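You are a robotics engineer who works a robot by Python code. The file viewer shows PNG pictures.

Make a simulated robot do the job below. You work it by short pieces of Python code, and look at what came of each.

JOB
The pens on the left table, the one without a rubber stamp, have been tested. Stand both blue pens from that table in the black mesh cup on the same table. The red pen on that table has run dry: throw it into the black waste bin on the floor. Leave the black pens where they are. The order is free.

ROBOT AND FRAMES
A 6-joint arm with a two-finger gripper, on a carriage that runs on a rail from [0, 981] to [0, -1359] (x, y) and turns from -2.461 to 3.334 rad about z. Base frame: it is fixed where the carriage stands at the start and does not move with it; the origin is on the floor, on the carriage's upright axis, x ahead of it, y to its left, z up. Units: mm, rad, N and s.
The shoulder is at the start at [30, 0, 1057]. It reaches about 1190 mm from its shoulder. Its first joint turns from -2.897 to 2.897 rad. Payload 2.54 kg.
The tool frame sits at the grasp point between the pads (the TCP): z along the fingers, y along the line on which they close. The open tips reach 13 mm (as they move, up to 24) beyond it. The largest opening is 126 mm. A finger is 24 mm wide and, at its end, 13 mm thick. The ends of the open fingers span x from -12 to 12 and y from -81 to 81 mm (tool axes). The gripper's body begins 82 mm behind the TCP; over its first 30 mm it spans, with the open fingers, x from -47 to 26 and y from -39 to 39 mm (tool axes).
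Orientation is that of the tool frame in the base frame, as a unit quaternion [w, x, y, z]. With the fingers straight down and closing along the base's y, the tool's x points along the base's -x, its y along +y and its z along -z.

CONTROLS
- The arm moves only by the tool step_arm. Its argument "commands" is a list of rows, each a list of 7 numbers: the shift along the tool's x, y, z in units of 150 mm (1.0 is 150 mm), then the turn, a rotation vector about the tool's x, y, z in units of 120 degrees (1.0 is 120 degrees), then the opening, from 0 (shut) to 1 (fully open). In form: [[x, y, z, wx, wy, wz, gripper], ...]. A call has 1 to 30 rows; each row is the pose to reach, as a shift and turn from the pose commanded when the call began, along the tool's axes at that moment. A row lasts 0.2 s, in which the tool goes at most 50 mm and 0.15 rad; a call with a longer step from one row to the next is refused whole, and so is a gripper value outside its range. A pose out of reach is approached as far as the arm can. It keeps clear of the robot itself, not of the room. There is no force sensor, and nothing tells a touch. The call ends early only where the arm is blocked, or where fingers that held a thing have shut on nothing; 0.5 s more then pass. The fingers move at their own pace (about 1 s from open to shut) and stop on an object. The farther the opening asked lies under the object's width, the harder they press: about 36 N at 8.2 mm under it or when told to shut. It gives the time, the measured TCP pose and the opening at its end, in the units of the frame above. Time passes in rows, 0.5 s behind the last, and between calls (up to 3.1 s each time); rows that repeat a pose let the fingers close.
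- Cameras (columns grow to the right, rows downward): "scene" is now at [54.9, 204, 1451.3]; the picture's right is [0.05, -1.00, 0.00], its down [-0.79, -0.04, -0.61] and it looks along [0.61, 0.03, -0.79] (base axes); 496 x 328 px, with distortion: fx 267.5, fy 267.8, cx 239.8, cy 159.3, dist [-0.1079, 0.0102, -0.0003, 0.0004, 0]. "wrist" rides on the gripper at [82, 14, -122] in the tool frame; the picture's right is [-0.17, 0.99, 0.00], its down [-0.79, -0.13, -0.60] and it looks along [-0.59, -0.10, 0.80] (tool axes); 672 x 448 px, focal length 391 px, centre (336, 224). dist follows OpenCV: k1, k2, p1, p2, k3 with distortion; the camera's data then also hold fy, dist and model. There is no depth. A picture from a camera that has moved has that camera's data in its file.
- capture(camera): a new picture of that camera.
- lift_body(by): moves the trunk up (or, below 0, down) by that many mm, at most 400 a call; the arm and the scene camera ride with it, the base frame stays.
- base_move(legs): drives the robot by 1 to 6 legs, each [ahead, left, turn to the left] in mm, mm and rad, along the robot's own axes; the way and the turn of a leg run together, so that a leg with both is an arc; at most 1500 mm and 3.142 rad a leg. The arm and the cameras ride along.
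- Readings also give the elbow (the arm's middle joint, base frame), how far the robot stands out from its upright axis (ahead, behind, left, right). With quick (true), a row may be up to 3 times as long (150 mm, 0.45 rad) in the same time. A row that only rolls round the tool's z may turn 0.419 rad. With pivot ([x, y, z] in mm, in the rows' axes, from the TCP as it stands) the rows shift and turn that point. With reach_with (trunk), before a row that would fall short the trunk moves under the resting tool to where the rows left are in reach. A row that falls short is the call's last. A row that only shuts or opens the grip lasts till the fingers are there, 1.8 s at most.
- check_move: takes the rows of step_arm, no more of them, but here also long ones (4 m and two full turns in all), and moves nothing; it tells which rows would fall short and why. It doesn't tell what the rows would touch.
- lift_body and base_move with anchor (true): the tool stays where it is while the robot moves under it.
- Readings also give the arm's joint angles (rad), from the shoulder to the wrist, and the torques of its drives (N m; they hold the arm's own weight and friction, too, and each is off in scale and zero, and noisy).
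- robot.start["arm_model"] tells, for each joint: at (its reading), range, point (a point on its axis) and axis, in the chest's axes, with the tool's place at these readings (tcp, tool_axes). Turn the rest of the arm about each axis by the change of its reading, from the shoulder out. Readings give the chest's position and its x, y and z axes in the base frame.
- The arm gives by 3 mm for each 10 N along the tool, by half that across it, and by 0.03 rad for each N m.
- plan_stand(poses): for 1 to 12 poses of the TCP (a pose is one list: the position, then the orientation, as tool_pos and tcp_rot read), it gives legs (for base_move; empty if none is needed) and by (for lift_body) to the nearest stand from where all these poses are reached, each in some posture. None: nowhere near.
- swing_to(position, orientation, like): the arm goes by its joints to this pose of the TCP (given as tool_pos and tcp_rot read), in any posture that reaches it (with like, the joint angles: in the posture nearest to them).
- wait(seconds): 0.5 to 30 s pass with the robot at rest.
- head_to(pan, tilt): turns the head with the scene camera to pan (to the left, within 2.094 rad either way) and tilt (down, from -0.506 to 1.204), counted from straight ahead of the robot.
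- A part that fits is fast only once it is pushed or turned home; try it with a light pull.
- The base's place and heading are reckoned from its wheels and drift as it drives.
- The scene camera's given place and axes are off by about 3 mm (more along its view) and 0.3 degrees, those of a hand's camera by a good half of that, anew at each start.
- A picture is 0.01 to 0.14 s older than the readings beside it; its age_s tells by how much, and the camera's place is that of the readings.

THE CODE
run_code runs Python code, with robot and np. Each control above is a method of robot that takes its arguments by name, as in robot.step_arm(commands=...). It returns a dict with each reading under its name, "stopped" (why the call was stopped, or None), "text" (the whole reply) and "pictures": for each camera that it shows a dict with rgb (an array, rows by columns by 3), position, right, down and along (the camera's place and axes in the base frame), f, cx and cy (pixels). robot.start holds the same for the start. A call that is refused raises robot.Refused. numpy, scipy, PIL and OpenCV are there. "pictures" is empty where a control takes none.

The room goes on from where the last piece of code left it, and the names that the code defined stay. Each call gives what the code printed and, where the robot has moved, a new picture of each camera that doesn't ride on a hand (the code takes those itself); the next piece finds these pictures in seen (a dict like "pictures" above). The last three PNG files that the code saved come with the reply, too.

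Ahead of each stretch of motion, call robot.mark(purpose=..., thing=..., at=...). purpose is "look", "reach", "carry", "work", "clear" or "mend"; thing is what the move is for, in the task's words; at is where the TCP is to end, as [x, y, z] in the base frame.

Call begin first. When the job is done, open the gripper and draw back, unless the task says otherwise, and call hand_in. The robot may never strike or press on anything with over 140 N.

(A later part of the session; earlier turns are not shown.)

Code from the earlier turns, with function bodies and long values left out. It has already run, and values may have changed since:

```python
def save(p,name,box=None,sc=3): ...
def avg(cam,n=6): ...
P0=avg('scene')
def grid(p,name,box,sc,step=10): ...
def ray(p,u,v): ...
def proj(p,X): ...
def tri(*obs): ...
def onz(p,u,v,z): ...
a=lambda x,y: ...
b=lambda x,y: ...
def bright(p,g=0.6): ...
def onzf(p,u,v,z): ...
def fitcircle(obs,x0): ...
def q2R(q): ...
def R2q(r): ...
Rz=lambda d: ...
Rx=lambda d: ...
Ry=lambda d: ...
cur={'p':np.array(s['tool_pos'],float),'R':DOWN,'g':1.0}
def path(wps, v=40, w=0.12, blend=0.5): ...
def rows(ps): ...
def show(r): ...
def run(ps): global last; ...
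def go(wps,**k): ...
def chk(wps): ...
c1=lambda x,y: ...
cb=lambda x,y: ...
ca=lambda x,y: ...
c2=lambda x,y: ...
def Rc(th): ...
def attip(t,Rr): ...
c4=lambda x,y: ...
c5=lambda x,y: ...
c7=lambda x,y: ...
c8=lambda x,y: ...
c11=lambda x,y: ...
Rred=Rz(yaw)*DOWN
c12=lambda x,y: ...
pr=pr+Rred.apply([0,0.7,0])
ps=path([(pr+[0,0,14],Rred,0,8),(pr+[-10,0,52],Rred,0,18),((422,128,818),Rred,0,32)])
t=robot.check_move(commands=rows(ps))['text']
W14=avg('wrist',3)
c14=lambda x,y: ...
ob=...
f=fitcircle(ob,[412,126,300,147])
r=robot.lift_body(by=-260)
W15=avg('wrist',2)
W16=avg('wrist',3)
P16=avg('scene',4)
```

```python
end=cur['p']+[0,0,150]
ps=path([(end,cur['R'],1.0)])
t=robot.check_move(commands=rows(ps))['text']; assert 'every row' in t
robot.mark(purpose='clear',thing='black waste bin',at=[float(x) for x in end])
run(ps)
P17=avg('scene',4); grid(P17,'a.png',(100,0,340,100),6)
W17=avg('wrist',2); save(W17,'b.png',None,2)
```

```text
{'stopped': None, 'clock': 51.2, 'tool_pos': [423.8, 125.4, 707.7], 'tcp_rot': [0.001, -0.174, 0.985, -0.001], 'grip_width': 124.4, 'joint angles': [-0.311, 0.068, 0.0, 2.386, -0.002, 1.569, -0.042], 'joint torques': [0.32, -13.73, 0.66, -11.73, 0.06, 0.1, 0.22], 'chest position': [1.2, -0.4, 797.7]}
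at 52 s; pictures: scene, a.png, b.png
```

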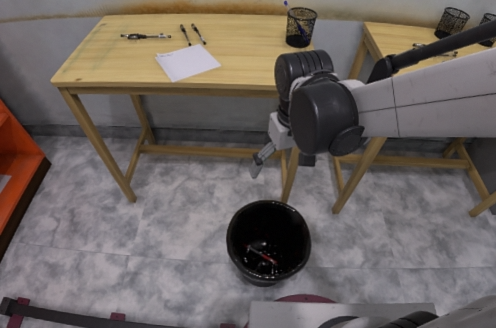

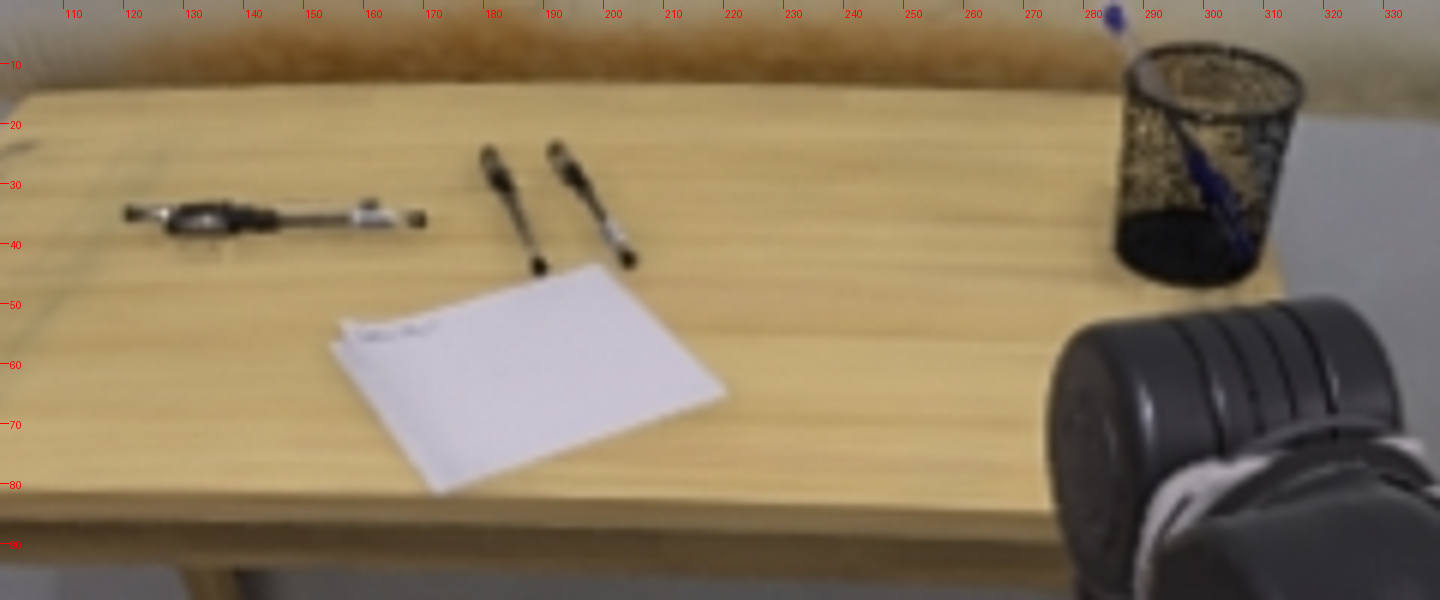

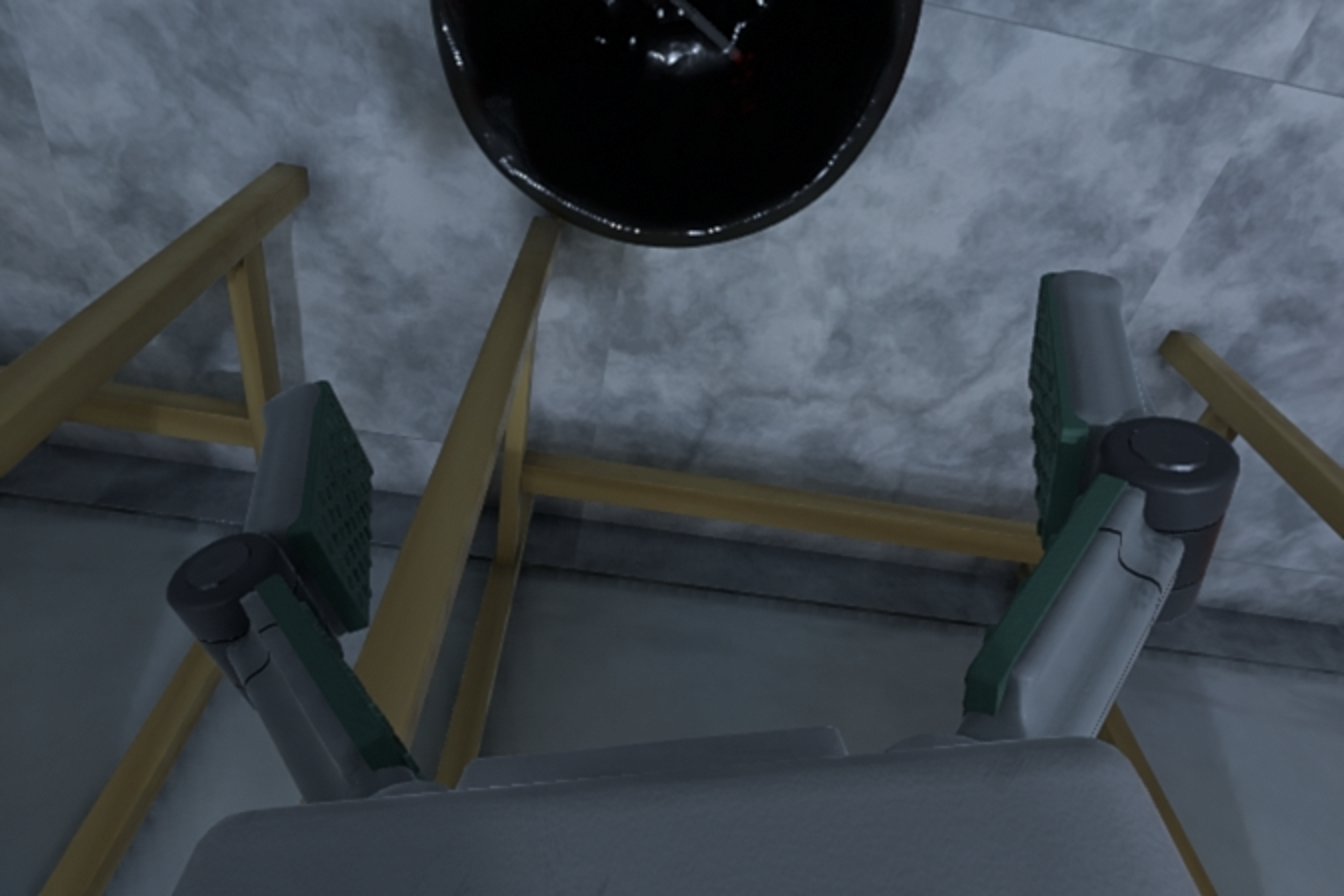

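Request:
hand_in()

```text
Handed in.
```

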